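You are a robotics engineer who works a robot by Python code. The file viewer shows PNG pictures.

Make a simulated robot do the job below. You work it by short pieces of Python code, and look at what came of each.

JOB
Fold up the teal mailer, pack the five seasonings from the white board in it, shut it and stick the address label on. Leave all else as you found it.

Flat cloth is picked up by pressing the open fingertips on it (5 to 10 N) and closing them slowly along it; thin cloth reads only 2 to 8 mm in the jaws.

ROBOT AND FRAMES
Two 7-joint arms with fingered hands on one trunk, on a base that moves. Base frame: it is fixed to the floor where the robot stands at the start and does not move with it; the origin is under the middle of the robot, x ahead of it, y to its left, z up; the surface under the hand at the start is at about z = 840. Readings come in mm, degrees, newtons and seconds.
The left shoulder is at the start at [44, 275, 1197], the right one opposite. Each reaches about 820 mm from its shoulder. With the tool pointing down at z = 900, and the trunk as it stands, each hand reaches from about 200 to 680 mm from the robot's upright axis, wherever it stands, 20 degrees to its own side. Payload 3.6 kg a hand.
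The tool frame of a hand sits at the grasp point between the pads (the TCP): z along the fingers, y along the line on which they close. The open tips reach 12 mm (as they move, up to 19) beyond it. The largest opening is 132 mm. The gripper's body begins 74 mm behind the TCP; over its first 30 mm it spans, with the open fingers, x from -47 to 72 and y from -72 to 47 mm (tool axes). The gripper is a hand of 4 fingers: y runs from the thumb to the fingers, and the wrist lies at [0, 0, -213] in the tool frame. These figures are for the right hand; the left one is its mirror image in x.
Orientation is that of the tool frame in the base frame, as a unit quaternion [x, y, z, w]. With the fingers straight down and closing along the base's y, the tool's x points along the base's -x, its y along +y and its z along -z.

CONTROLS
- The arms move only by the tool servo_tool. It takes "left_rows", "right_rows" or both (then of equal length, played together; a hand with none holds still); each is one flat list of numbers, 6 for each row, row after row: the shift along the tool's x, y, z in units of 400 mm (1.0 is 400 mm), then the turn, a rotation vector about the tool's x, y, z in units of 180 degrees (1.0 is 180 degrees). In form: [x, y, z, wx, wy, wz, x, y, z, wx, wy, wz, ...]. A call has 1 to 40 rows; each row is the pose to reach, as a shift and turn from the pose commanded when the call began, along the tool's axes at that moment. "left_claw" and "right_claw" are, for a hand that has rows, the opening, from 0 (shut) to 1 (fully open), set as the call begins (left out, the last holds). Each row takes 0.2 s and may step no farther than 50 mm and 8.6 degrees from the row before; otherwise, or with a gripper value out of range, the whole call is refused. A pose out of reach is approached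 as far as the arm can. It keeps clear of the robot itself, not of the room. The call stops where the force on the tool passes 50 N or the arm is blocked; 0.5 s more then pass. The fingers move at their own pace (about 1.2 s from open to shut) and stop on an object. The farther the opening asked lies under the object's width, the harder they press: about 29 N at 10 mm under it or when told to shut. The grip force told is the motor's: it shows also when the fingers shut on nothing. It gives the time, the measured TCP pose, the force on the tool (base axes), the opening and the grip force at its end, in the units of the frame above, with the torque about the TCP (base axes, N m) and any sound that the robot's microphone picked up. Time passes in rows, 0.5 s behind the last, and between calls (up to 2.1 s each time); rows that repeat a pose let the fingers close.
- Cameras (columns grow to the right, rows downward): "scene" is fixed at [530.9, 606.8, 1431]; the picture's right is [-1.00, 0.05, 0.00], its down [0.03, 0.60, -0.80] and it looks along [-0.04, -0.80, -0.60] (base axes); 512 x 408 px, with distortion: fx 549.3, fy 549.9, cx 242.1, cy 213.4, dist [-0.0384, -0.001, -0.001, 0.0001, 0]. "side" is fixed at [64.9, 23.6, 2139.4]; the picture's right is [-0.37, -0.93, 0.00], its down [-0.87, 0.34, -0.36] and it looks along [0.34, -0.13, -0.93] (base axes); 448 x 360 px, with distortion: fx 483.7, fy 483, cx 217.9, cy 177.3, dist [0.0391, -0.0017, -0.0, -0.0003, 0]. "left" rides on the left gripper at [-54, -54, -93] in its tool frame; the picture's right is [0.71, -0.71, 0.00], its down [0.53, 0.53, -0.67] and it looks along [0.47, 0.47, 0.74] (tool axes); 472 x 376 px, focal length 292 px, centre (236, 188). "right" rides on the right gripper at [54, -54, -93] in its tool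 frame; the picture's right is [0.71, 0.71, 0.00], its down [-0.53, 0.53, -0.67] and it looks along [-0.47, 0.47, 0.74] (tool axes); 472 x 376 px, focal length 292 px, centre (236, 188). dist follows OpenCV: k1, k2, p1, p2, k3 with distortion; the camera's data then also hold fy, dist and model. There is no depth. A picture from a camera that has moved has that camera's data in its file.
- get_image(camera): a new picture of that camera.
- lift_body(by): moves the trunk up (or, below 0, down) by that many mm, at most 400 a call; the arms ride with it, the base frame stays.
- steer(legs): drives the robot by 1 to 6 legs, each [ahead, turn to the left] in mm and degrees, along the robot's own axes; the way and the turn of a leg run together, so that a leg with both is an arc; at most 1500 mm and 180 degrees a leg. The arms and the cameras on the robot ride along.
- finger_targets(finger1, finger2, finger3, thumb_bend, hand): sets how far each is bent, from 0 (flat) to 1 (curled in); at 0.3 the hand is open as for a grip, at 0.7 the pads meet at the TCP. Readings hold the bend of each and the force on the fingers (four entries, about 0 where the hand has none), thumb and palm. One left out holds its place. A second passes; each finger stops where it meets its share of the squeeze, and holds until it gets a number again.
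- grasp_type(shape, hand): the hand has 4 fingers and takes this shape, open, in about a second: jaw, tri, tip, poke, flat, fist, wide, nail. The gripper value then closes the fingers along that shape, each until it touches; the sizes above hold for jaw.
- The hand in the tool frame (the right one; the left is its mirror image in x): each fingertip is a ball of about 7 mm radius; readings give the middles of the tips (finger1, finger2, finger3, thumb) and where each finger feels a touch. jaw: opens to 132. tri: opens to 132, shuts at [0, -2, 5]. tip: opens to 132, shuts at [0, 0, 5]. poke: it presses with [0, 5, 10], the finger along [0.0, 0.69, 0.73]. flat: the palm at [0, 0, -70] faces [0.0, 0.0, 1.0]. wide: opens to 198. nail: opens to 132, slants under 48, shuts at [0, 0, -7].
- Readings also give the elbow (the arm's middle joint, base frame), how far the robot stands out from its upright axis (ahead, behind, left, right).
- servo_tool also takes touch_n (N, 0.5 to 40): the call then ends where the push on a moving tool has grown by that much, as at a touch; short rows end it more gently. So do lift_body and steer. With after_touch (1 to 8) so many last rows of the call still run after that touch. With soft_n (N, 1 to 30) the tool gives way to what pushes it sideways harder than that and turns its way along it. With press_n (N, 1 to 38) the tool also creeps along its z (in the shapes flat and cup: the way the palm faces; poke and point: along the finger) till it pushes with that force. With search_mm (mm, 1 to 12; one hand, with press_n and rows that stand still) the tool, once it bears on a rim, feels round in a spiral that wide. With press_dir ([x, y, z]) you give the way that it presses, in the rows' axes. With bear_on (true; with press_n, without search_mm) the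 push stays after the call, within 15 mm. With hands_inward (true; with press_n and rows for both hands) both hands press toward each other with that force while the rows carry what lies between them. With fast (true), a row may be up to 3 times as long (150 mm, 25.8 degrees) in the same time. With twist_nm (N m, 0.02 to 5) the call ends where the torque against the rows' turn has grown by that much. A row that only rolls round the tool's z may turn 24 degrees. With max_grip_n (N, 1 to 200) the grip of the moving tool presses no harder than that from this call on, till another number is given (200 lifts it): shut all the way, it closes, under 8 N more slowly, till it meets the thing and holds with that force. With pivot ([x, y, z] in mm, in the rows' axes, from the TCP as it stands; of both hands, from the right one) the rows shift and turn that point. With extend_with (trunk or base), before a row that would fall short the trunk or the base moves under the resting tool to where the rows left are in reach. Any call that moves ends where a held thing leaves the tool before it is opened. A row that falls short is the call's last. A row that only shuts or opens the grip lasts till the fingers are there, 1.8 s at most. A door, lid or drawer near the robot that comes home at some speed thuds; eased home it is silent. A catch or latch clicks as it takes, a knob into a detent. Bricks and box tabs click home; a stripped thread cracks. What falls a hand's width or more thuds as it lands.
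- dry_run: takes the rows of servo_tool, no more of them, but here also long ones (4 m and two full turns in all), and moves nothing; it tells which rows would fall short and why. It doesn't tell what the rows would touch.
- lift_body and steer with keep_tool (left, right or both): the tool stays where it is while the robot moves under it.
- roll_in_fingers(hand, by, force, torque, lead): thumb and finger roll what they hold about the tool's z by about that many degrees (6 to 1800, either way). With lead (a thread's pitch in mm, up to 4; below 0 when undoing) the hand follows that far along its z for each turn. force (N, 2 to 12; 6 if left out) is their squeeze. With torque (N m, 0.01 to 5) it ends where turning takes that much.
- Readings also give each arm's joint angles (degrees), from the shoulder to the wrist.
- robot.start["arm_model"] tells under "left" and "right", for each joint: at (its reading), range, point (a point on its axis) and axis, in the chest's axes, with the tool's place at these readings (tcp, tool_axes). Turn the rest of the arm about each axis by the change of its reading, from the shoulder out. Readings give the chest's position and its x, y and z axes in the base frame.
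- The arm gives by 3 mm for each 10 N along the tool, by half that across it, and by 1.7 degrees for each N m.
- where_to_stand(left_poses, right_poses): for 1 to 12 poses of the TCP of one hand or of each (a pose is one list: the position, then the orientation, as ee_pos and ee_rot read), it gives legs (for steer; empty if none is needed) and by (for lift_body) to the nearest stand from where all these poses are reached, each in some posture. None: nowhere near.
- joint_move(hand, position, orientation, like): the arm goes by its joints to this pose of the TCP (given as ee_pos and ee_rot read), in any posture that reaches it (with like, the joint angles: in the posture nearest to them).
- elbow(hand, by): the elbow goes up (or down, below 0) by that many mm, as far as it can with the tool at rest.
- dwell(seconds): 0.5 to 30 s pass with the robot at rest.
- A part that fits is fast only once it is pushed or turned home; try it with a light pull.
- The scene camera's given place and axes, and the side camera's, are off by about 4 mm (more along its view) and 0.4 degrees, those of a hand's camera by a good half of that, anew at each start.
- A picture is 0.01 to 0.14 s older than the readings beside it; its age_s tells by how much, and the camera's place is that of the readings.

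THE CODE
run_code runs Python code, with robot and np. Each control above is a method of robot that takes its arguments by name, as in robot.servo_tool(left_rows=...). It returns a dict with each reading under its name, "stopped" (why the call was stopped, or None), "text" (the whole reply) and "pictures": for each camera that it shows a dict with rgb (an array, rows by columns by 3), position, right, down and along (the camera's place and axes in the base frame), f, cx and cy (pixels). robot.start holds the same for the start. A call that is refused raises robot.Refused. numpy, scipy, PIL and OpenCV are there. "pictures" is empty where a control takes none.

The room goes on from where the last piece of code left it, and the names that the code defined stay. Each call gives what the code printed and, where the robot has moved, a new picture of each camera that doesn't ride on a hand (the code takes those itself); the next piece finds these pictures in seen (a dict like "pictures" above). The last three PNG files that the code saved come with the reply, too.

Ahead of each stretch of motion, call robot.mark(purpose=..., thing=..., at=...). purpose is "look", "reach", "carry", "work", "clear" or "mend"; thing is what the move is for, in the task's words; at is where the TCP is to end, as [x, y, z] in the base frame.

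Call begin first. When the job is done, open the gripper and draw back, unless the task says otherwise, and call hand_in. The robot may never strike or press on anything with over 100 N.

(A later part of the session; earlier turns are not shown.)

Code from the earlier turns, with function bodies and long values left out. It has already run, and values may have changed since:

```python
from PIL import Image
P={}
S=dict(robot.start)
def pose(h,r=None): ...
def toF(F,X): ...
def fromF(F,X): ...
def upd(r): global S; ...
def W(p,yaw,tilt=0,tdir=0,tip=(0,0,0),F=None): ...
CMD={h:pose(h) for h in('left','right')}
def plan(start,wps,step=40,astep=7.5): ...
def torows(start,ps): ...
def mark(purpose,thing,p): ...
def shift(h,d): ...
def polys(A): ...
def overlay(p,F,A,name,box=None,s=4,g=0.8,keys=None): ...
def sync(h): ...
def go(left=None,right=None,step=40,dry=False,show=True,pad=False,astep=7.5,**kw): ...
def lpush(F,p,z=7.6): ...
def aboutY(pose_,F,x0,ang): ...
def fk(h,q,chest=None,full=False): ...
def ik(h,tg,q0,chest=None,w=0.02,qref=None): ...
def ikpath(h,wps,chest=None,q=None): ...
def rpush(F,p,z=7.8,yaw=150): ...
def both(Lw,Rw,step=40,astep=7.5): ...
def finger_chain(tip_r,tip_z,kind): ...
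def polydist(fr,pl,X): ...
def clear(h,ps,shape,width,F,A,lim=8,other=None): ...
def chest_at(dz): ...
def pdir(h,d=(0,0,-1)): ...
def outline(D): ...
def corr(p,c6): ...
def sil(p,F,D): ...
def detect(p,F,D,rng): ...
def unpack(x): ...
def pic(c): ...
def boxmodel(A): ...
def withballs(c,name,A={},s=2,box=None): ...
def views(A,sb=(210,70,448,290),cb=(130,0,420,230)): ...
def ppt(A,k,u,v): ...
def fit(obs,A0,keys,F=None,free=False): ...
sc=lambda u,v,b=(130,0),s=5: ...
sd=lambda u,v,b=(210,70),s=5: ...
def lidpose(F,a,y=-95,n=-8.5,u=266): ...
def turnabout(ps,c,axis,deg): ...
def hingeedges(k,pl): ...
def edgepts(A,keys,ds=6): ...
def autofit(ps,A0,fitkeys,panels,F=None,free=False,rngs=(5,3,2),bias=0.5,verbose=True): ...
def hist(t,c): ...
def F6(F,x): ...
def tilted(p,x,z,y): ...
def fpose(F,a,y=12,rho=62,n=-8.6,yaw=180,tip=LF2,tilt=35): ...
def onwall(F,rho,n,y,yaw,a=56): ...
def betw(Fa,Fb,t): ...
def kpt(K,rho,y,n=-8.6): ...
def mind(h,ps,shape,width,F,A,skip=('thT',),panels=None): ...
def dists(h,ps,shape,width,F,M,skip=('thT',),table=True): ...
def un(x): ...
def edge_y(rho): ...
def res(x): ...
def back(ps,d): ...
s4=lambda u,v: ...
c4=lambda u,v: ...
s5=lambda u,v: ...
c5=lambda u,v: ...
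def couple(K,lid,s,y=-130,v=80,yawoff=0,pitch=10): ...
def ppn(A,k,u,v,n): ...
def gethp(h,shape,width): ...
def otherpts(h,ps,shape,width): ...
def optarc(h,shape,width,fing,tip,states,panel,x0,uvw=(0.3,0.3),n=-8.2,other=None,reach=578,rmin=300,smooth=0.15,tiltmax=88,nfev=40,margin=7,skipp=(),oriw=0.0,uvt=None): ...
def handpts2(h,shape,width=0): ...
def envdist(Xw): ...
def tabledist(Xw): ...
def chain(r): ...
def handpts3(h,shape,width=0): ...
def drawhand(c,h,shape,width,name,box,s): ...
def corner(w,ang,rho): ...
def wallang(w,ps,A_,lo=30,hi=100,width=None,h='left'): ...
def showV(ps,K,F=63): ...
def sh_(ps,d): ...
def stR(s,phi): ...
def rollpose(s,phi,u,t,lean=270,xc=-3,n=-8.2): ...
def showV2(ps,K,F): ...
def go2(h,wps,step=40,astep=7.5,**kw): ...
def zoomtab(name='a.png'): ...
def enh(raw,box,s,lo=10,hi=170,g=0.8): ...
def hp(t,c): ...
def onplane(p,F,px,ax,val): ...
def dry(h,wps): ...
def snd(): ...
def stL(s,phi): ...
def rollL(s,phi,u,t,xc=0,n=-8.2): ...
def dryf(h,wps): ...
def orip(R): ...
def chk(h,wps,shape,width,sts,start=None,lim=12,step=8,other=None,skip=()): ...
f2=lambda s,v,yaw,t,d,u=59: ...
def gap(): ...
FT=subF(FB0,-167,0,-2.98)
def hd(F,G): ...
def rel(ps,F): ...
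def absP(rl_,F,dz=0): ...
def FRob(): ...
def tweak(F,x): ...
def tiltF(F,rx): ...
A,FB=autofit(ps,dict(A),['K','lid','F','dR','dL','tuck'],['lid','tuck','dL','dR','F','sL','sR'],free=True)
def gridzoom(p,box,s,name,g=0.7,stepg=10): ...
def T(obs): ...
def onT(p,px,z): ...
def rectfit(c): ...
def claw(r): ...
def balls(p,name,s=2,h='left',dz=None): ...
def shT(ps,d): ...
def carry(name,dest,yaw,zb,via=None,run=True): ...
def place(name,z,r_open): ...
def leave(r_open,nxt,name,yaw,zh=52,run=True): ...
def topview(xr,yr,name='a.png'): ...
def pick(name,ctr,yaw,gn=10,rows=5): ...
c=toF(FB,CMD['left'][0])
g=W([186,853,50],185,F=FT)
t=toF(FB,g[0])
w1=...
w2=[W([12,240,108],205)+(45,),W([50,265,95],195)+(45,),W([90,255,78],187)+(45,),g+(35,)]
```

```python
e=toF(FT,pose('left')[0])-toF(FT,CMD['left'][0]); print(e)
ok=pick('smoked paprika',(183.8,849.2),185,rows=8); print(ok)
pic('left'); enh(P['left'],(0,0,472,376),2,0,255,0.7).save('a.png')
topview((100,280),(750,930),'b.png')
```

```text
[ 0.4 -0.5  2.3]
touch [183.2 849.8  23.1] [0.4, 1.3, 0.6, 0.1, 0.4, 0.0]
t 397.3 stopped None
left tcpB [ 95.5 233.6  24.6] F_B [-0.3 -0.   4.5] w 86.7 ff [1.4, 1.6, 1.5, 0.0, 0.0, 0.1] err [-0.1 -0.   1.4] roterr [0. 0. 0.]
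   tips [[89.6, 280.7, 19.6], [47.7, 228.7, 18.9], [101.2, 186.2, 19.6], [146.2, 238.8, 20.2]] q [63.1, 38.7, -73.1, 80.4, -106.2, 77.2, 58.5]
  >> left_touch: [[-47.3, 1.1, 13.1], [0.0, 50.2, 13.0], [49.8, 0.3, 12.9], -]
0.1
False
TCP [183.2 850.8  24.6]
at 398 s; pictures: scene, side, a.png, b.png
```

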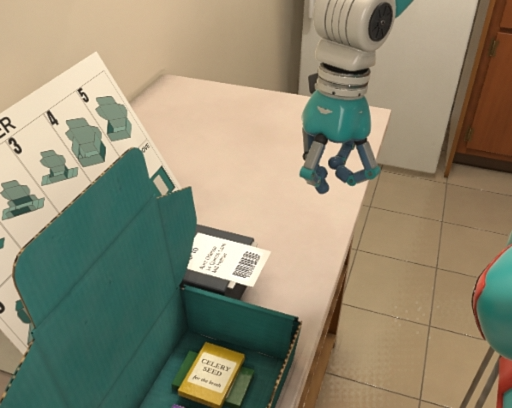

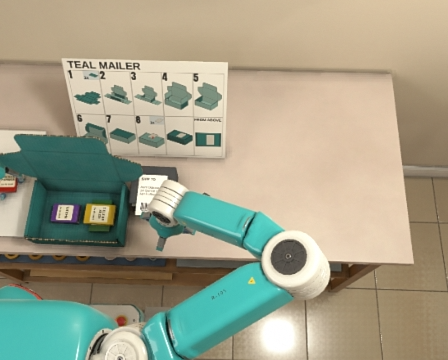

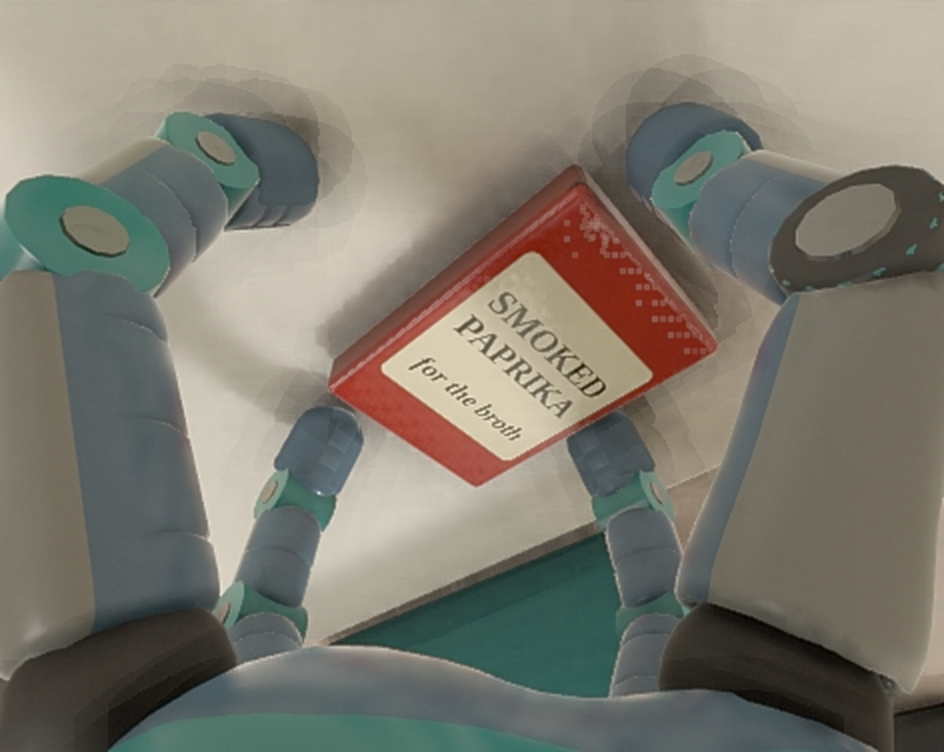

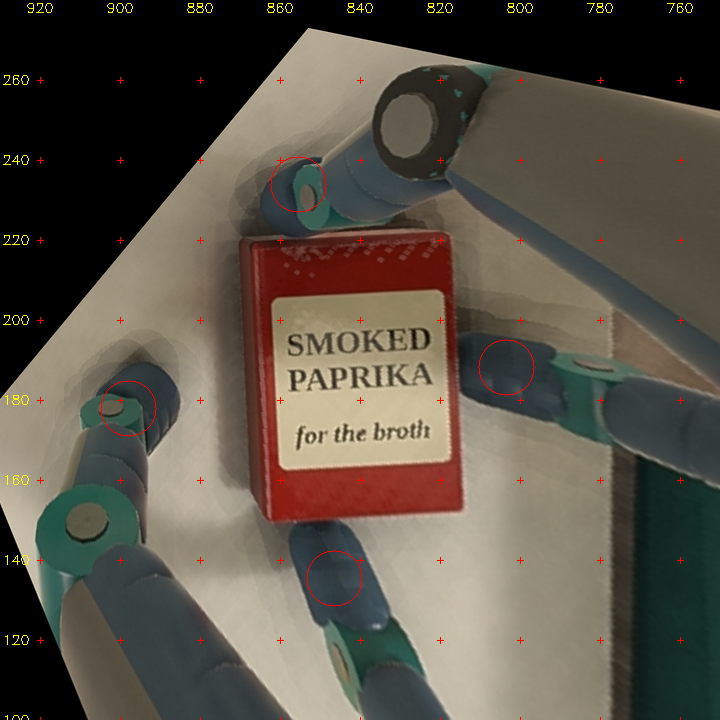

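```python
go(left=[CMD['left']]*3,left_claw=0.0,max_grip_n=10,press_n=2.0,press_dir=pdir('left')); print(S['left_gripper_force'])
pic('left'); enh(P['left'],(0,0,472,376),2,0,255,0.7).save('a.png')
topview((100,280),(750,930),'b.png')
```

```text
t 399.0 stopped None
left tcpB [ 96.1 231.8  24.9] F_B [0.4 0.8 0. ] w 64.8 ff [0.0, 0.2, 0.4, 0.0, 0.2, 0.1] err [0. 0. 0.] roterr [0. 0. 0.]
   tips [[93.2, 257.1, 19.9], [56.5, 227.7, 20.4], [100.0, 192.1, 19.9], [138.8, 236.1, 20.6]] q [63.1, 38.8, -73.1, 80.6, -106.3, 77.3, 58.6]
  >> left_touch: [-, -, [38.8, 2.5, 11.3], -]
0.0
TCP [183.7 849.   24.9]
at 399 s; pictures: scene, side, a.png, b.png
```

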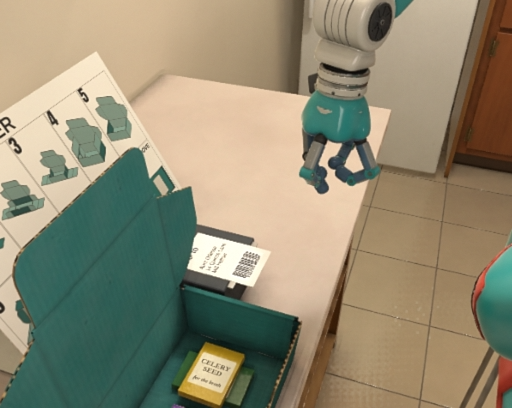

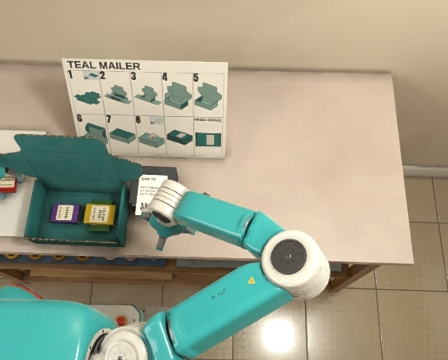

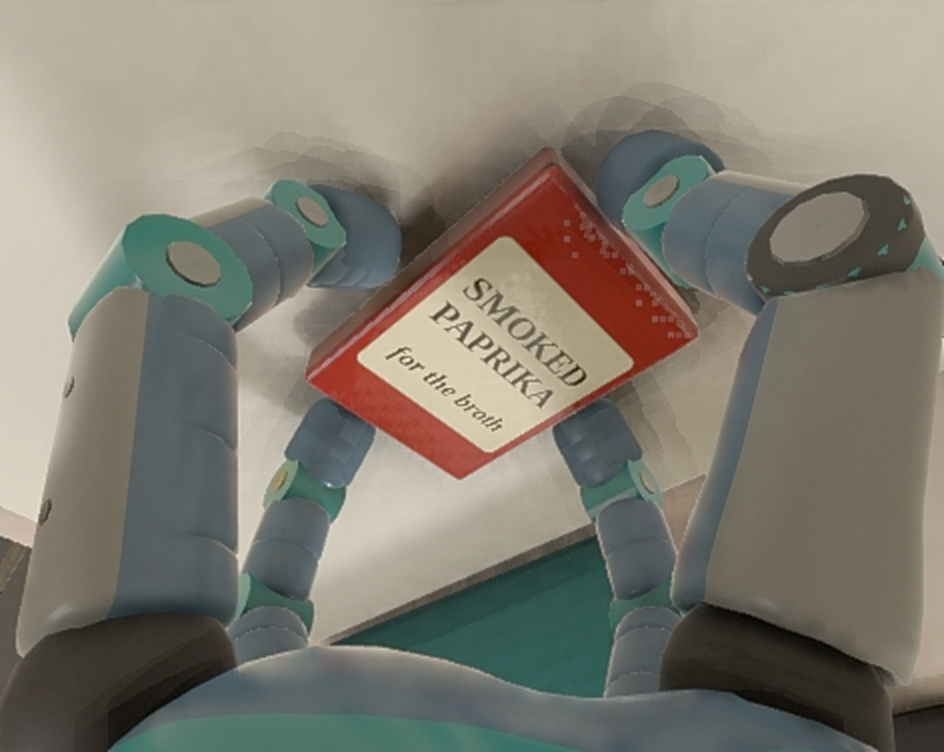

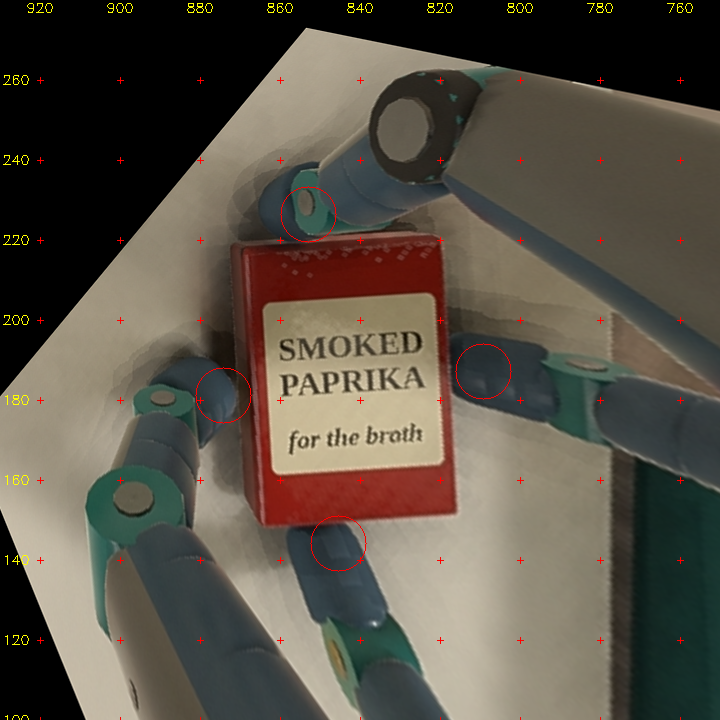

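```python
r=robot.get_image(camera='left'); print({k:r[k] for k in r if 'left' in k and ('force' in k or 'width' in k)}, r.get('time'))
sync('left'); c=toF(FB,CMD['left'][0])
w=[shift('left',[0,0,0.5]),shift('left',[0,0,14])+(10,),W([85,250,66],187)+(40,),W([45,258,96],195)+(45,),W([8,225,116],210)+(45,),W([6,125,122],222)+(45,),W([8,25,112],225)+(45,),W([10,6,80],225)+(35,),W([10,4,24.3+12+7],225)+(30,)]
chk('left',w,'jaw',74,A,lim=14,skip=('table','base')); print(dryf('left',w))
```

```text
{} None
0 [ 96. 232.  25.] dL/body:6
1 [ 96. 232.  39.] dL/body:7
2 [ 85. 250.  66.] dL/body:12
3 [ 45. 258.  96.] 
4 [  8. 225. 116.] 
5 [  6. 125. 122.] 
6 [  8.  25. 112.] 
7 [10.  6. 80.] 
8 [10.  4. 43.] 
every row is in reach
at 399 s; pictures: scene, side
```

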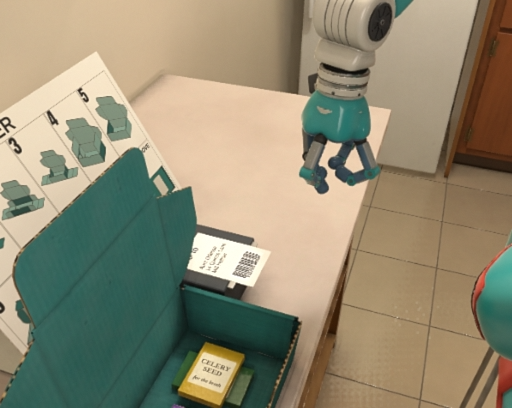

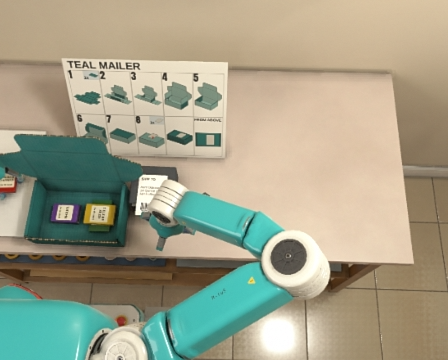

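```python
w[-2]=W([7,8,80],225)+(35,); w[-1]=W([6,7,24.3+12+7],225)+(30,)
mark('carry','smoked paprika',W([6,7,36.5],225)[0])
go(left=[w[0],w[0],w[1]])
if S['left_gripper_force']>5 and S['left_grip_width']>55:
    go(left=w[2:]); snd()
pic('left'); enh(P['left'],(0,0,472,376),2,0,255,0.7).save('a.png')
pic('side');enh(P['side'],(0,100,200,270),6,0,255,0.8).save('b.png')
```

```text
t 400.3 stopped None
left tcpB [ 95.8 233.3  38.2] F_B [-0.5  1.  -1. ] w 59.6 ff [8.2, 8.2, 8.5, 0.1, 8.4, 0.0] err [-0.3  1.5 -0.7] roterr [ 0.  -0.2  0.1]
   tips [[93.6, 252.7, 32.9], [58.0, 229.1, 33.1], [100.0, 194.5, 33.3], [135.6, 237.2, 33.4]] q [64.1, 39.7, -72.5, 82.1, -105.5, 78.6, 59.2]
  >> left_touch: [[-14.9, -0.4, 4.9], [0.6, 34.2, 5.5], [35.7, 0.4, 4.8], [0.2, -36.2, 5.0]]
t 403.8 stopped None
left tcpB [ 5.8  7.4 42.2] F_B [-0.7  0.3 -0.5] w 59.6 ff [8.0, 8.4, 9.7, 0.0, 8.4, 0.0] err [-0.2  0.4 -1.1] roterr [-0.1  0.  -0.4]
   tips [[-8.1, 21.1, 36.9], [-21.2, -19.5, 37.5], [33.2, -20.5, 37.4], [34.5, 35.1, 37.0]] q [69.5, 10.8, -75.3, 79.3, -111.3, 84.8, 123.8]
  >> left_touch: [[-15.2, 0.1, 5.6], [-0.1, 33.2, 4.5], [34.2, 0.1, 5.3], [0.9, -35.7, 5.1]]
['time: 403.8', 'stops so far: 1, the hardest at 54 N']
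at 404 s; pictures: scene, side, a.png, b.png
```

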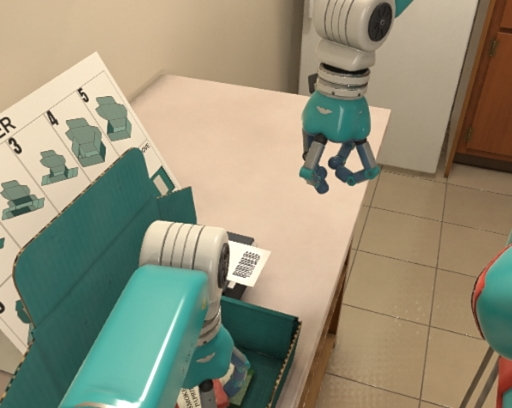

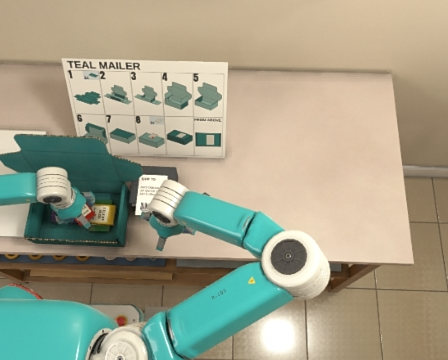

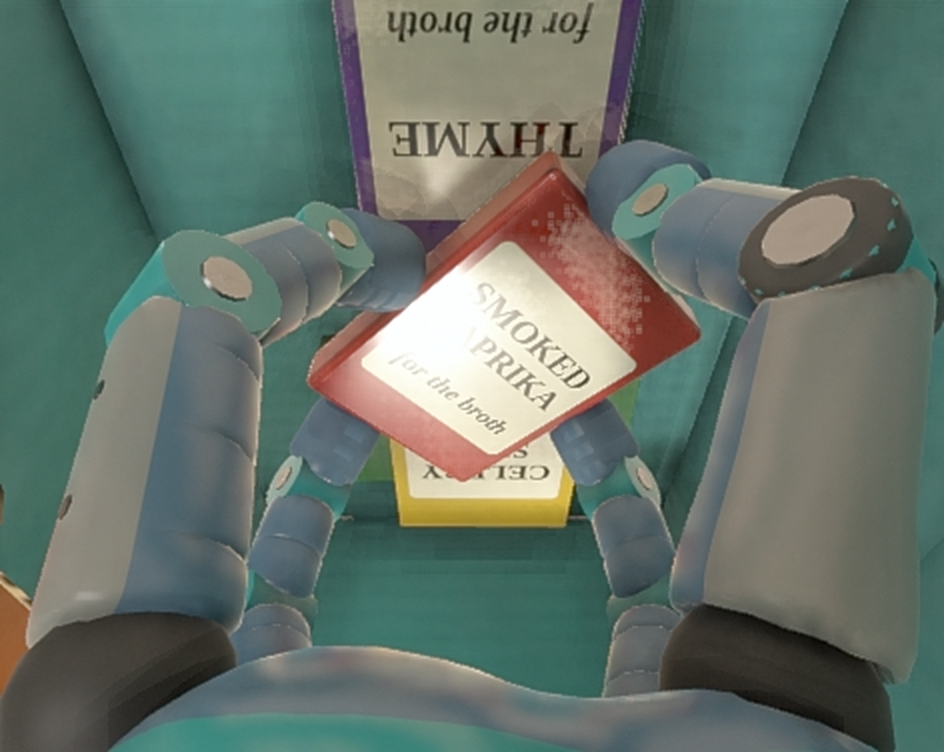

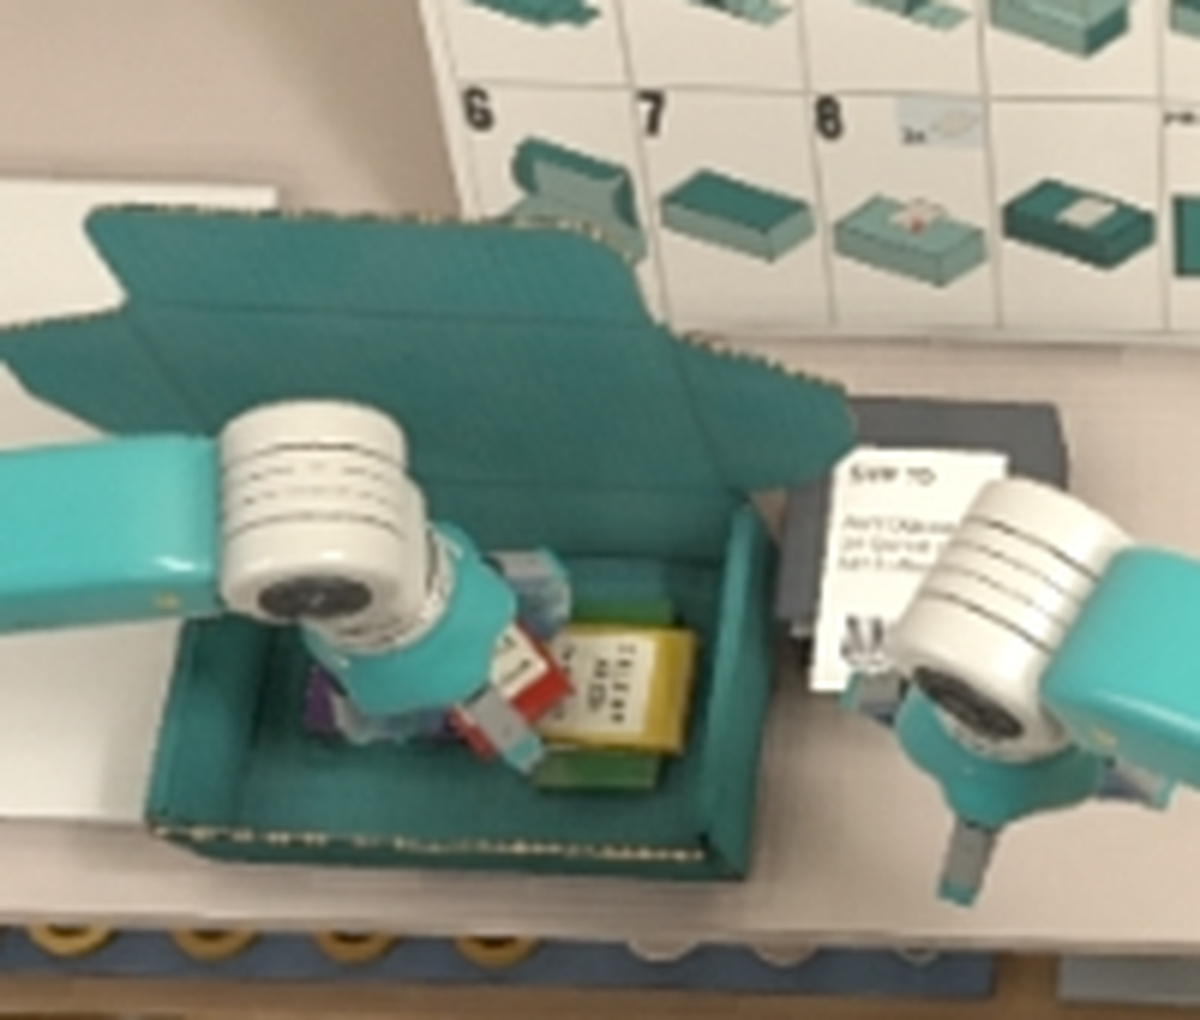

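```python
place('smoked paprika',36.6,50)
print(S['left_finger forces'])
```

```text
down [ 5.8  7.5 38.3] [ 0.6 -0.9  0.4] stopped in row 2 (left hand): the force on the tool changed by as much as was asked; the commanded pose now lies on the row's line, as far along as the tool got
[7.9, 8.1, 9.7, 0.0, 8.5, 0.0]
at 405 s; pictures: scene, side
```

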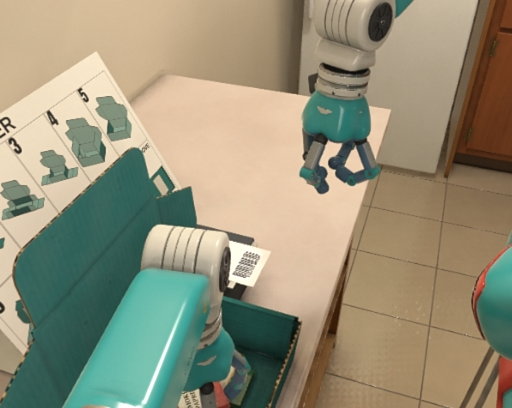

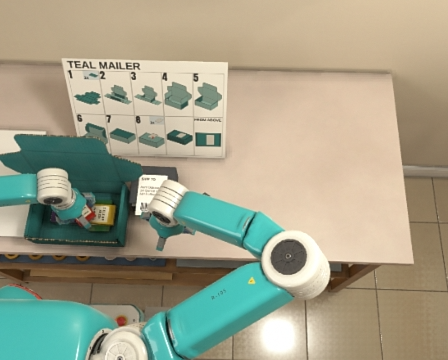

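```python
def pinchpose(h,A_,k,u,v,th,cam,F=None,lean=0):
    """4-finger diagonal pinch on panel k at (u,v); wrist direction = cos th * V + sin th * U ; cam: 'out','in','+','-' ; lean: about the in-plane cross axis, toward inner normal"""
    F=F or FB; o,U,V,N=boxmodel(A_)[k][0]; t=np.radians(th); wd=np.cos(t)*V+np.sin(t)*U; cr=-np.sin(t)*V+np.cos(t)*U
    l=np.radians(lean); wd,N2=np.cos(l)*wd+np.sin(l)*N,np.cos(l)*N-np.sin(l)*wd
    c={'out':-N2,'in':N2,'+':cr,'-':-cr}[cam]; z=-wd
    sg=1 if h=='right' else -1; ct=np.array([sg,-1,0])/np.sqrt(2); zt=np.array([0,0,1.])
    R=np.stack([c,np.cross(z,c),z],1)@np.stack([ct,np.cross(zt,ct),zt],0)
    return fromF(F,o+u*U+v*V+5*wd),F[1]@R
def st(**k): a=dict(A); a.update(k); return a
def lidst(al,K=None,**k):
    K=A['K'] if K is None else K
    return st(K=K,lid=180-K-al,**k)
print([l for l in S['text'].split('\n') if 'stands out' in l or 'ahead' in l], S['robot x, y, heading'])
sts=[st(),st(dL=50,dR=50),st(dL=100,dR=100),lidst(70,87,dL=100,dR=100),lidst(50,90,dL=100,dR=100),lidst(36,90,dL=97,dR=97)]
for h,k in(('left','dL'),('right','dR')):
    ps=[pinchpose(h,a,k,49,113,5,'out') for a in sts]
    for a,p in zip(sts,ps): print(h,toF(FB,p[0]).round(),np.round(orip(p[1])),'wrist',toF(FT,p[0]-213*p[1][:,2]).round(),clear(h,p,'jaw',10,FB,a,14))
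    ikpath(h,ps)
    print(dryf(h,[shift(h,[0,0,150])]+ps))
```

```text
['stands out: [459.0, 261.0, 345.0, 615.0]'] [199.1, 417.9, -22.5]
left [ 98. 159. 196.] [135.   8.  40.] wrist [207. 795. 407.] dL/f1T:0 dL/f2T:0 dL/f3T:0 dL/thT:0 dL/f1c:4 dL/f2c:4 dL/f3c:4
left [ 59. 142. 200.] [185.   4.  56.] wrist [154. 771. 412.] dL/f1T:0 dL/f2T:0 dL/f3T:0 dL/thT:0 dL/f1c:4 dL/f2c:4 dL/f3c:4
left [ 49. 101. 201.] [235.   1. 320.] wrist [139. 716. 414.] dL/f1T:0 dL/f2T:0 dL/f3T:0 dL/thT:0 dL/f1c:4 dL/f2c:4 dL/f3c:4
left [ -6. 101. 173.] [235.  25. 182.] wrist [ -9. 717. 366.] dL/f1T:0 dL/f2T:0 dL/f3T:0 dL/thT:0 dL/f1c:4 dL/f2c:4 dL/f3c:4
left [-37. 101. 138.] [235.  45. 181.] wrist [-101.  719.  289.] dL/f1T:0 dL/f2T:0 dL/f3T:0 dL/thT:0 dL/f1c:4 dL/f2c:4 dL/f3c:4
left [-48. 104. 109.] [232.  59. 181.] wrist [-144.  723.  218.] dL/f1T:0 dL/f2T:0 dL/f3T:0 dL/thT:0 dL/f1c:4 dL/f2c:4 dL/f3c:4
0 [ 91.  39. -85.  79. -73.  80.   9.] err 0 0 elbow [ -91. 1012.  450.]
1 [ 98.  41. -93.  93. -73.  72.  70.] err 0 0 elbow [ -97. 1013.  487.]
2 [104.  33. -98.  90. -71.  71. 125.] err 0 0 elbow [-93. 963. 505.]
3 [  89.   35.  -87.  122. -118.   84.  162.] err 0 0 elbow [-86. 993. 435.]
4 [  71.   26.  -89.  132. -155.  108.  169.] err 0 0 elbow [-98. 979. 320.]
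5 [  72.   21.  -98.  128. -161.  112.  169.] err 13 9 elbow [-98. 951. 313.]
left hand would fall short: row 40 (row 40: joint 5, 7 at its end (1 is at the shoulder); short by 16.0 mm and 7.0 degrees; another posture of the arm reaches the last pose; with extend_with the robot looks for a place from which the rows are in reach)
right [  92. -159.  196.] [219.   7. 318.] wrist [195. 439. 408.] dR/f1T:0 dR/f2T:0 dR/f3T:0 dR/thT:0 dR/f1c:4 dR/f2c:4 dR/f3c:4
right [  59. -142.  200.] [175.   4. 304.] wrist [151. 464. 412.] dR/f1T:0 dR/f2T:0 dR/f3T:0 dR/thT:0 dR/f1c:4 dR/f2c:4 dR/f3c:4
right [  49. -101.  201.] [125.   1.  40.] wrist [136. 519. 414.] dR/f1T:0 dR/f2T:0 dR/f3T:0 dR/thT:0 dR/f1c:4 dR/f2c:4 dR/f3c:4
right [  -6. -101.  173.] [125.  25. 178.] wrist [-11. 521. 366.] dR/f1T:0 dR/f2T:0 dR/f3T:0 dR/thT:0 dR/f1c:4 dR/f2c:4 dR/f3c:4
right [ -37. -101.  138.] [125.  45. 179.] wrist [-103.  522.  289.] dR/f1T:0 dR/f2T:0 dR/f3T:0 dR/thT:0 dR/f1c:4 dR/f2c:4 dR/f3c:4
right [ -48. -104.  109.] [128.  59. 179.] wrist [-146.  519.  218.] dR/f1T:0 dR/f2T:0 dR/f3T:0 dR/thT:0 dR/f1c:4 dR/f2c:4 dR/f3c:4
0 [ 92.  53. -91.  90. -71.  75.  14.] err 0 0 elbow [-148.  228.  471.]
1 [ 95.  54. -93. 101. -75.  71.  68.] err 0 0 elbow [-153.  227.  489.]
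2 [100.  46. -97. 100. -75.  71. 126.] err 0 0 elbow [-135.  270.  504.]
3 [  83.   48.  -84.  131. -120.   86.  161.] err 0 0 elbow [-138.  238.  425.]
4 [  67.   38.  -90.  141. -159.  108.  169.] err 0 0 elbow [-144.  257.  321.]
5 [  70.   33.  -98.  137. -161.  112.  169.] err 18 12 elbow [-132.  287.  321.]
right hand would fall short: row 33, 34 (row 33: joint 5, 7 at its end (1 is at the shoulder); short by 8.0 mm and 3.0 degrees; another posture of the arm reaches the last pose; with extend_with the robot looks for a place from which the rows are in reach)
at 405 s; pictures: scene, side
```

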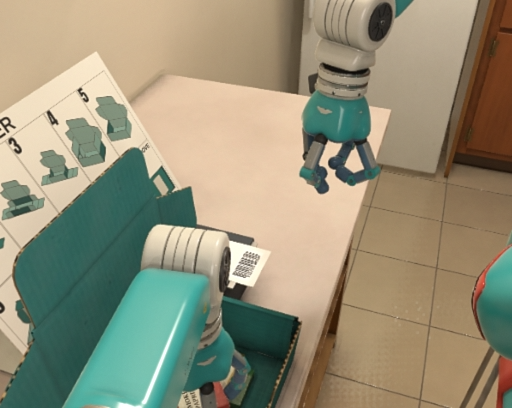

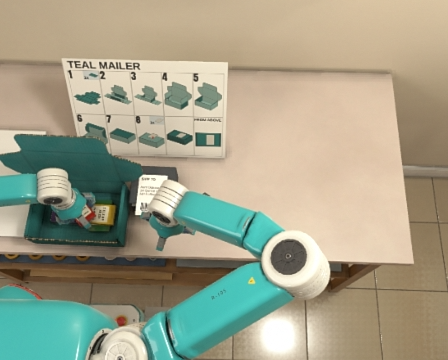

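```python
def chestat(back=0,up=0,side=0):
    C=np.array(S['chest axes']).T; return (np.array(S['chest position'])-back*FRob()[1][:,0]+side*FRob()[1][:,1]+[0,0,up],C)
def iktest(h,ps,chest,q=None):
    q=np.array(S[h+'_joint angles'] if q is None else q,float); out=[]; prev=None
    for p in ps:
        for pp in([p] if prev is None else plan(prev,[p],80,25)): q,e,a=ik(h,pp,q,chest)
        prev=p; out.append((q.copy(),e,a))
    return out
for back in(0,40,80,120):
  for up in(0,-70,-130):
    s=''
    for h,k in(('left','dL'),('right','dR')):
        ps=[pinchpose(h,a,k,49,113,5,'out') for a in sts]
        o=iktest(h,ps,chestat(back,up),[91,39,-85,79,-73,80,9])
        s+=' | %s first %s e%.0f last %s e%.0f/%.0f'%(h[0],np.round(o[0][0]).astype(int),o[0][1],np.round(o[-1][0]).astype(int),o[-1][1],o[-1][2])
    print(back,up,s)
```

```text
0 0  | l first [ 93  39 -89  79 -71  78   8] e0 last [  72   21  -98  128 -161  112  169] e13/9 | r first [ 90  53 -89  90 -72  76  14] e0 last [  70   33  -98  137 -161  112  169] e18/12
0 -70  | l first [100  41 -89  78 -64  83   7] e0 last [  77   27  -93  138 -161  112  169] e11/5 | r first [ 99  55 -89  89 -66  82  13] e0 last [  74   36  -94  141 -161  112  169] e31/6
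0 -130  | l first [107  42 -90  75 -59  88   5] e0 last [  85   30  -86  141 -150  112  169] e18/5 | r first [106  55 -90  85 -60  87  11] e0 last [  85   37  -86  141 -144  112  169] e46/8
40 0  | l first [ 93  34 -89  65 -69  81  -1] e0 last [  75   23  -99  124 -161  105  169] e10/7 | r first [ 91  47 -89  77 -71  79   7] e0 last [  73   35  -99  132 -161  105  169] e14/10
40 -70  | l first [100  35 -90  63 -63  86  -1] e0 last [  78   27  -94  132 -161  111  169] e2/2 | r first [ 98  49 -90  76 -65  84   6] e0 last [  76   38  -94  141 -161  111  169] e6/4
40 -130  | l first [107  36 -91  59 -58  91  -4] e0 last [  85   30  -88  137 -152  112  169] e2/1 | r first [105  49 -92  72 -60  89   4] e0 last [  83   39  -88  141 -151  112  169] e20/3
80 0  | l first [ 93  25 -89  45 -68  85 -11] e0 last [  78   25 -100  118 -161   97  169] e7/6 | r first [ 91  40 -89  61 -69  81  -2] e0 last [  76   36 -100  126 -161   98  169] e11/8
80 -70  | l first [100  27 -90  43 -63  90 -12] e0 last [  81   30  -95  127 -161  102  169] e0/0 | r first [ 98  42 -91  60 -64  87  -2] e0 last [  80   41  -96  135 -161  102  169] e3/2
80 -130  | l first [106  25 -92  36 -59  96 -15] e0 last [  88   33  -89  131 -152  104  167] e0/0 | r first [105  42 -93  55 -59  92  -4] e0 last [  82   45  -88  140 -156  105  165] e0/0
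120 0  | l first [ 93  10 -86  12 -70  90 -28] e6 last [  80   27 -101  113 -161   90  169] e5/4 | r first [ 91  30 -89  38 -68  86 -13] e0 last [  78   37 -102  120 -161   90  169] e8/7
120 -70  | l first [ 99  12 -87  12 -68  96 -28] e7 last [  82   32  -95  121 -161   95  166] e0/0 | r first [ 98  31 -91  36 -64  92 -14] e0 last [  83   42  -99  129 -161   93  169] e2/1
120 -130  | l first [104  14 -87  11 -66 100 -27] e11 last [  87   35  -88  125 -153   97  162] e0/0 | r first [103  28 -92  27 -61  99 -18] e0 last [  81   46  -86  133 -156   98  160] e0/0
at 405 s; pictures: none, as the robot has not moved
```

```python
for lean,th in((-12,2),(-20,-2),(-25,-5)):
  ls=[0,lean*.5,lean,lean,lean,lean]
  ps=[pinchpose('left',a,'dL',49,113,th,'out',lean=l) for a,l in zip(sts,ls)]
  print(lean,th,[' '.join(x for x in clear('left',p,'jaw',10,FB,a,12).split() if not x.endswith('T:0') and 'T:' not in x) for a,p in zip(sts,ps)])
  for back,up in((0,0),(0,-70),(60,0),(60,-70),(90,-70)):
    s=''
    for h,k in(('left','dL'),('right','dR')):
        ps=[pinchpose(h,a,k,49,113,th,'out',lean=l) for a,l in zip(sts,ls)]
        o=iktest(h,ps,chestat(back,up),[91,39,-85,79,-73,80,9])
        s+=' | %s first j4 %d last %s e%.0f/%.0f'%(h[0],o[0][0][3],np.round(o[-1][0]).astype(int),o[-1][1],o[-1][2])
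    print('  ',back,up,s)
```

```text
-12 2 ['dL/f1c:4 dL/f2c:4 dL/f3c:4', 'dL/f2c:3 dL/f3c:3 dL/f1c:5', 'dL/f2c:2 dL/f3c:2 dL/f3b:4', 'dL/f2c:2 dL/f3c:2 dL/f3b:4', 'dL/f2c:2 dL/f3c:2 dL/f3b:4', 'dL/f2c:2 dL/f3c:2 dL/f3b:4']
   0 0  | l first j4 78 last [  75   29  -99  134 -161   98  169] e17/12 | r first j4 88 last [  73   40  -99  141 -161   98  169] e22/15
   0 -70  | l first j4 77 last [  78   31  -93  141 -161  105  169] e10/6 | r first j4 87 last [  75   36  -94  141 -161  107  169] e39/10
   60 0  | l first j4 54 last [  80   33 -101  126 -161   86  169] e13/10 | r first j4 68 last [  78   44 -102  133 -161   85  169] e17/12
   60 -70  | l first j4 53 last [  83   37  -96  135 -161   90  169] e6/4 | r first j4 67 last [  82   49  -98  141 -161   88  169] e10/6
   90 -70  | l first j4 33 last [  85   39  -98  130 -161   83  169] e5/3 | r first j4 53 last [  85   51 -100  137 -161   81  169] e8/6
-20 -2 ['dL/f1c:4 dL/f2c:4 dL/f3c:4', 'dL/f3c:2 dL/f2c:3 dL/f3b:4', 'dL/f3c:0 dL/f2c:1 dL/f3b:1', 'dL/f3c:0 dL/f2c:1 dL/f3b:1', 'dL/f3c:0 dL/f2c:1 dL/f3b:1', 'dL/f3c:0 dL/f2c:1 dL/f3b:1']
   0 0  | l first j4 76 last [  77   36 -100  136 -161   85  169] e19/13 | r first j4 87 last [ -30  -20  -12  140 -161   65   24] e8/5
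   0 -70  | l first j4 75 last [  80   37  -94  141 -161   90  169] e20/7 | r first j4 86 last [ -20  -20   -9  141 -161   72   29] e42/9
   60 0  | l first j4 52 last [  81   39 -102  128 -161   72  169] e15/11 | r first j4 66 last [ -15  -20   -4  131 -161   68   27] e9/6
   60 -70  | l first j4 51 last [  81   45  -94  136 -161   76  165] e7/5 | r first j4 65 last [  24   43  -39  141 -161   77  111] e8/5
   90 -70  | l first j4 29 last [  67   47  -79  131 -161   72  149] e6/4 | r first j4 51 last [  30   46  -43  137 -161   74  116] e5/4
-25 -5 ['dL/f1c:4 dL/f2c:4 dL/f3c:4', 'dL/f3c:2 dL/f2c:3 dL/f3b:3', 'dL/f3b:-1 dL/f3c:-1 dL/f2c:1', 'dL/f3b:-1 dL/f3c:-1 dL/f2c:1', 'dL/f3b:-1 dL/f3c:-1 dL/f2c:1', 'dL/f3b:-1 dL/f3c:-1 dL/f2c:1']
   0 0  | l first j4 75 last [ -26  -20  -17  134 -161   67   26] e10/7 | r first j4 86 last [ -26  -20   -9  140 -161   74   27] e3/2
   0 -70  | l first j4 74 last [  26   32  -44  141 -161   81  109] e20/7 | r first j4 85 last [ -10  -14   -7  141 -161   84   40] e41/5
   60 0  | l first j4 50 last [   3   11  -25  126 -161   66   69] e8/6 | r first j4 65 last [  -7    4  -14  132 -161   69   57] e3/2
   60 -70  | l first j4 49 last [  38   40  -52  136 -161   74  121] e4/3 | r first j4 64 last [  14   34  -29  141 -161   76   98] e1/1
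   90 -70  | l first j4 26 last [  39   40  -51  130 -161   70  120] e2/2 | r first j4 49 last [  30   49  -44  136 -161   66  119] e0/0
at 405 s; pictures: none, as the robot has not moved
```

```python
def drystand(back,up,L=None,R_=None):
    d=back*FRob()[1][:,0]-np.array([0,0,up]); f=lambda ps:[(p[0]+d,p[1]) for p in ps]
    kw={}
    if L is not None: kw['left']=f(L)
    if R_ is not None: kw['right']=f(R_)
    rows={h+'_rows':torows(CMD[h],v) for h,v in kw.items()}
    r=robot.dry_run(**rows); return ' // '.join(l[:260] for l in r['text'].split('\n') if 'short' in l or 'every' in l)
for al_end,th in((36,5),(38,3)):
  sts=[st(),st(dL=33,dR=33),st(dL=66,dR=66),st(dL=100,dR=100),lidst(82,85,dL=100,dR=100),lidst(70,87,dL=100,dR=100),lidst(60,89,dL=100,dR=100),lidst(50,90,dL=100,dR=100),lidst(43,90,dL=99,dR=99),lidst(al_end,90,dL=97,dR=97)]
  PL=[pinchpose('left',a,'dL',49,113,th,'out') for a in sts]; PR=[pinchpose('right',a,'dR',49,113,th,'out') for a in sts]
  for back,up in((60,-70),(80,-70),(100,-70),(80,-130)):
    print(al_end,th,back,up,drystand(back,up,[sh_(PL[0],[-100,0,40]),sh_(PL[0],[0,0,30])]+PL,[sh_(PR[0],[-100,0,40]),sh_(PR[0],[0,0,30])]+PR))
```

```text
36 5 60 -70 every row is in reach
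36 5 80 -70 every row is in reach
36 5 100 -70 every row is in reach
36 5 80 -130 every row is in reach
38 3 60 -70 every row is in reach
38 3 80 -70 every row is in reach
38 3 100 -70 every row is in reach
38 3 80 -130 every row is in reach
at 405 s; pictures: scene, side
```

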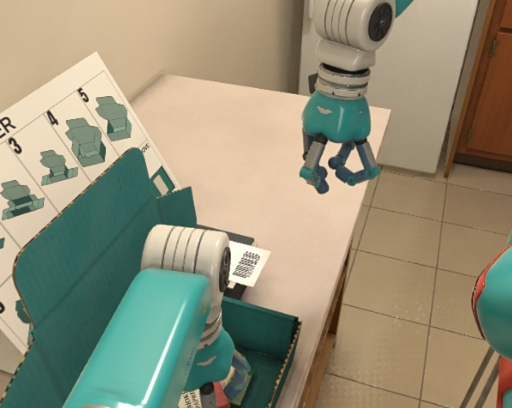

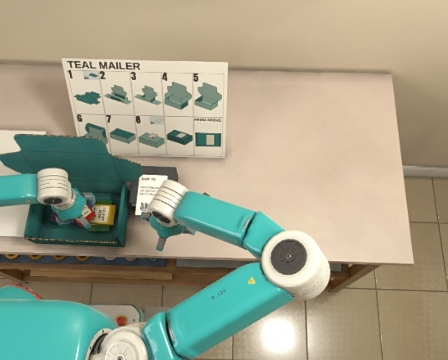

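```python
sts=[st(),st(dL=33,dR=33),st(dL=66,dR=66),st(dL=100,dR=100),lidst(82,85,dL=100,dR=100),lidst(70,87,dL=100,dR=100),lidst(60,89,dL=100,dR=100),lidst(50,90,dL=100,dR=100),lidst(43,90,dL=99,dR=99),lidst(36,90,dL=97,dR=97),lidst(30,90,dL=97,dR=97)]
PL=[pinchpose('left',a,'dL',49,113,5,'out') for a in sts]; PR=[pinchpose('right',a,'dR',49,113,5,'out') for a in sts]
back_=lambda p,d:(p[0]-d*p[1][:,2],p[1])
for back,up in((90,0),(60,-70),(90,-70),(110,-70),(90,-110)):
    print(back,up,drystand(back,up,[sh_(PL[0],[-100,0,40]),sh_(PL[0],[0,0,30])]+PL+[back_(PL[-2],30)],[sh_(PR[0],[-100,0,40]),sh_(PR[0],[0,0,30])]+PR+[back_(PR[-2],30)]))
for al in(38,36,34):
    a=lidst(al,90,dL=97,dR=97); a2=lidst(al,90,dL=89,dR=89); p=pinchpose('left',a,'dL',49,113,5,'out')
    print(al,'closed',[x for x in clear('left',p,'jaw',10,FB,a,14).split() if not x.startswith('dL')],'open',clear('left',p,'jaw',40,FB,a2,14))
```

```text
90 0 left hand would fall short: row 12, 13, 14 (row 12: joint 5, 7 at its end (1 is at the shoulder); short by 7.0 mm and 3.0 degrees; another posture of the arm reaches the last pose; with extend_with the robot looks for a place from which the rows are in reach) // right hand would fall short: row 12, 13, 14 (row 12: joint 5, 7 at its end (1 is at the shoulder); short by 14.0 mm and 6.0 degrees; another posture of the arm reaches the last pose; with extend_with the robot looks for a place from which the rows are in reach
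60 -70 left hand would fall short: row 13 (row 13: joint 5, 7 at its end (1 is at the shoulder); short by 9.0 mm and 4.0 degrees; another posture of the arm reaches the last pose; with extend_with the robot looks for a place from which the rows are in reach) // right hand would fall short: row 13 (row 13: joint 5, 7 at its end (1 is at the shoulder); short by 16.0 mm and 7.0 degrees; another posture of the arm reaches the last pose; with extend_with the robot looks for a place from which the rows are in reach)
90 -70 left hand would fall short: row 13 (row 13: joint 5, 7 at its end (1 is at the shoulder); short by 7.0 mm and 3.0 degrees; another posture of the arm reaches the last pose; with extend_with the robot looks for a place from which the rows are in reach) // right hand would fall short: row 13 (row 13: joint 5, 7 at its end (1 is at the shoulder); short by 13.0 mm and 6.0 degrees; another posture of the arm reaches the last pose; with extend_with the robot looks for a place from which the rows are in reach)
110 -70 left hand would fall short: row 2, 3, 13 (row 2: the arm is stretched; short by 8.0 mm and 0.0 degrees; another posture of the arm reaches the last pose; with extend_with the robot looks for a place from which the rows are in reach) // right hand would fall short: row 13 (row 13: joint 5, 7 at its end (1 is at the shoulder); short by 12.0 mm and 5.0 degrees; another posture of the arm reaches the last pose; with extend_with the robot looks for a place from which the rows are in reach)
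90 -110 right hand would fall short: row 13 (row 13: joint 5, 7 at its end (1 is at the shoulder); short by 5.0 mm and 2.0 degrees; another posture of the arm reaches the last pose; with extend_with the robot looks for a place from which the rows are in reach)
38 closed [] open dL/f1T:1 dL/f1c:4 rL/f1T:4 sL/f1T:4 dL/thT:6 iL/f1T:7 rL/f1c:7
36 closed [] open rL/f1T:0 sL/f1T:0 dL/f1T:1 rL/f1c:2 sL/f1c:2 iL/f1T:3 dL/f1c:4
34 closed [] open rL/f1T:-5 sL/f1T:-5 rL/f1c:-3 sL/f1c:-3 rL/f1b:-1 sL/f1b:-1 eFL/f1T:0
at 405 s; pictures: scene, side
```

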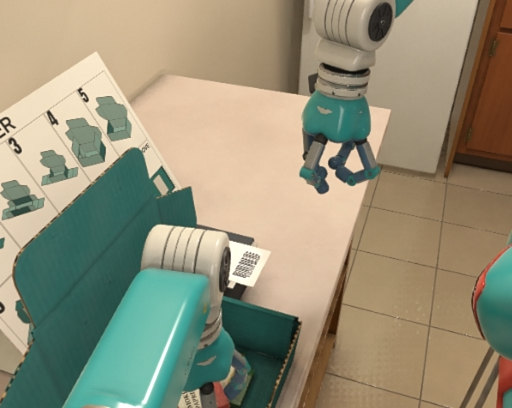

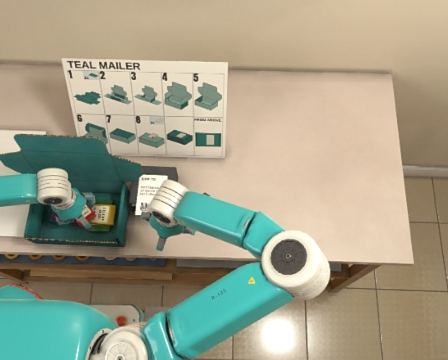

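```python
ch=chestat(85,-100)
for cam in('out','+','-'):
  for th in(15,30,45):
    sT=[lidst(38,90,dL=89,dR=89,tuck=t) for t in(0,30,60,75,90)]
    ps=[pinchpose('left',a,'tuck',48,91,th,cam) for a in sT]
    o=iktest('left',ps,ch,[85,33,-90,125,-150,100,160])
    print(cam,th,np.round(o[0][0]).astype(int),'e%.0f'%o[0][1],np.round(o[-1][0]).astype(int),'e%.0f'%o[-1][1],[' '.join(x for x in clear('left',p,'jaw',10,FB,a,8).split() if not x.startswith('tuck')) for a,p in zip(sT,ps)])
```

```text
out 15 [  74   70  -85  124 -147  -13   39] e0 [  66   56  -99  105 -126  -47  -81] e0 ['', '', '', '', 'dL/f2b:-5 dL/f2c:-2 rL/f3a:2']
out 30 [  69   70  -74  134 -146   14   42] e0 [  47   52  -81  106 -126  -46  -89] e0 ['', '', '', '', 'rL/f3a:-3 sL/f3a:-3 dL/f2b:-2 iL/f3a:-2 F/f3a:-1 dL/f2c:-1 eFL/f3a:0']
out 45 [  75   66  -73  141 -149   40   51] e0 [  33   43  -70  104 -127  -49  -96] e0 ['', '', '', '', 'F/f3a:-7 eFL/f3a:-2 dL/f2b:0']
+ 15 [ 65  69 -74 123   2  11 159] e0 [ 30  46 -48 105 -13  33  62] e0 ['', '', '', '', 'dL/f3b:-5 dL/f3c:-2 rL/tha:2']
+ 30 [ 79  71 -85 134   9 -12 159] e0 [ 14  31 -34 104 -24  34  63] e0 ['', '', '', '', 'rL/tha:-3 sL/tha:-3 dL/f3b:-2 iL/tha:-2 F/tha:-1 dL/f3c:-1 eFL/tha:0']
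+ 45 [ 89  68 -89 141  20 -36 157] e0 [ 17  33 -49 103  24  37  16] e0 ['', '', '', '', 'F/tha:-7 eFL/tha:-2 dL/f3b:0']
- 15 [  79   70  -91  124 -134  -15  118] e0 [  67   56 -100  105 -126  -47    8] e0 ['', '', '', '', 'dL/f1b:-5 dL/f1c:-2 rL/f2a:2']
- 30 [  59   67  -62  134 -129   19  112] e0 [  47   52  -82  106 -126  -46    0] e0 ['', '', '', '', 'rL/f2a:-3 sL/f2a:-3 dL/f1b:-2 iL/f2a:-2 F/f2a:-1 dL/f1c:-1 eFL/f2a:0']
- 45 [  53   56  -47  140 -137   53  118] e0 [  33   43  -71  104 -126  -49   -7] e0 ['', '', '', '', 'F/f2a:-7 eFL/f2a:-2 dL/f1b:0']
at 405 s; pictures: none, as the robot has not moved
```

```python
pL=pinchpose('left',A,'dL',49,113,5,'out'); pR=pinchpose('right',A,'dR',49,113,5,'out')
preL=back_(pL,42); preR=back_(pR,42)
c=toF(FB,CMD['left'][0])
wl1=[shift('left',[0,0,0.5]),shift('left',[0,0,3]),W([c[0],c[1]+3,70],225)+(35,),W([2,30,125],222)+(45,)]
wl2=[W([5,120,200],200)+(45,),W([35,165,245],170)+(45,),W([75,165,250],148,4,40)+(45,),preL+(35,)]
wr=[W([-30,-225,230],185)+(45,),W([30,-185,250],203)+(45,),W([72,-165,250],214,4,318)+(45,),preR+(35,)]
chk('left',wl1[1:],'jaw',84,A,lim=14,skip=('table','base')); chk('left',wl2,'jaw',70,A,lim=18,start=wl1[-1][:2]); chk('right',wr,'jaw',100,A,lim=18)
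print(dryf('left',wl1+wl2)); print(dryf('right',wr))
print(clear('right',CMD['right'],'jaw',132,FB,A,40))
```

```text
0 [ 6.  8. 41.] 
1 [ 6. 11. 70.] 
2 [  2.  30. 125.] 
0 [  5. 120. 200.] 
1 [ 35. 165. 245.] 
2 [ 75. 165. 250.] 
3 [102. 163. 237.] 
0 [ -30. -225.  230.] 
1 [  30. -185.  250.] 
2 [  72. -165.  250.] 
3 [  96. -163.  238.] 
every row is in reach
every row is in reach
at 405 s; pictures: scene, side
```

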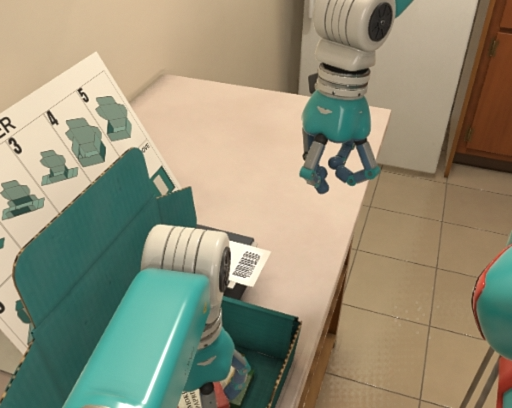

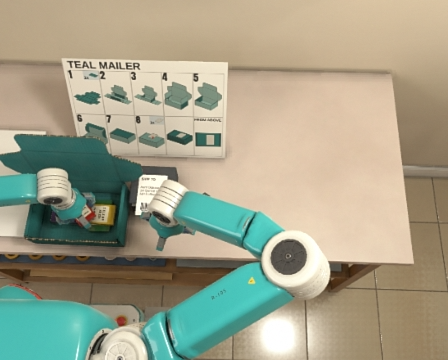

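```python
mark('clear','smoked paprika',wl1[-1][0]); go(left=wl1,left_claw=claw(50),show=False)
pic('left'); enh(P['left'],(0,0,472,376),2,0,255,0.7).save('c.png')
mark('reach','dust flaps of the mailer',pR[0]); upd(robot.grasp_type(shape='jaw',hand='right'))
go(left=wl2,right=wr,left_claw=claw(32),right_claw=claw(32),max_grip_n=200); snd()
for c_ in('left','right','side','scene'): pic(c_)
Image.fromarray(np.hstack([np.array(enh(P['left'],(0,0,472,376),1.5,0,255,0.7)),np.array(enh(P['right'],(0,0,472,376),1.5,0,255,0.7))])).save('a.png')
overlay(P['side'],FB,A,'b.png',(0,100,200,270),6)
```

```text
t 411.3 stopped None
left tcpB [101.3 165.4 237. ] F_B [-0.3  0.3 -0.2] w 49.6 ff [0.1, 0.0, 0.0, 0.0, 0.0, 0.0] err [-0.7  2.3 -0.3] roterr [-0.3  0.2  0.1]
   tips [[123.2, 187.0, 227.9], [78.4, 187.8, 232.7], [78.3, 142.4, 236.7], [123.5, 142.1, 231.3]] q [80.6, 36.4, -59.5, 78.0, -87.4, 99.2, 10.7]
right tcpB [  96.3 -164.5  235.7] F_B [-0.2 -0.8  0.1] w 50.2 ff [0.0, 0.0, 0.0, 0.1, 0.0, 0.1] err [ 0.1 -1.7 -2.3] roterr [ 0.1  0.1 -0.2]
   tips [[115.2, -188.4, 226.7], [71.1, -183.6, 231.4], [75.3, -138.3, 234.6], [120.4, -143.8, 230.5]] q [98.9, 54.3, -94.8, 88.9, -64.8, 76.4, 11.3]
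['time: 411.3', 'stops so far: 1, the hardest at 54 N']
Traceback (most recent call last):
  File "code233", line 6, in <module>
    Image.fromarray(np.hstack([np.array(enh(P['left'],(0,0,472,376),1.5,0,255,0.7)),np.array(enh(P['right'],(0,0,472,376),1.5,0,255,0.7))])).save('a.png')
                                        ~~~^^^^^^^^^^^^^^^^^^^^^^^^^^^^^^^^^^^^^^^
  File "code149", line 4, in enh
    return Image.fromarray(a.astype(np.uint8)).resize(((box[2]-box[0])*s,(box[3]-box[1])*s),Image.LANCZOS)
           ~~~~~~~~~~~~~~~~~~~~~~~~~~~~~~~~~~~~~~~~~~^^^^^^^^^^^^^^^^^^^^^^^^^^^^^^^^^^^^^^^^^^^^^^^^^^^^^
TypeError: 'float' object cannot be interpreted as an integer
at 411 s; pictures: scene, side, c.png
```

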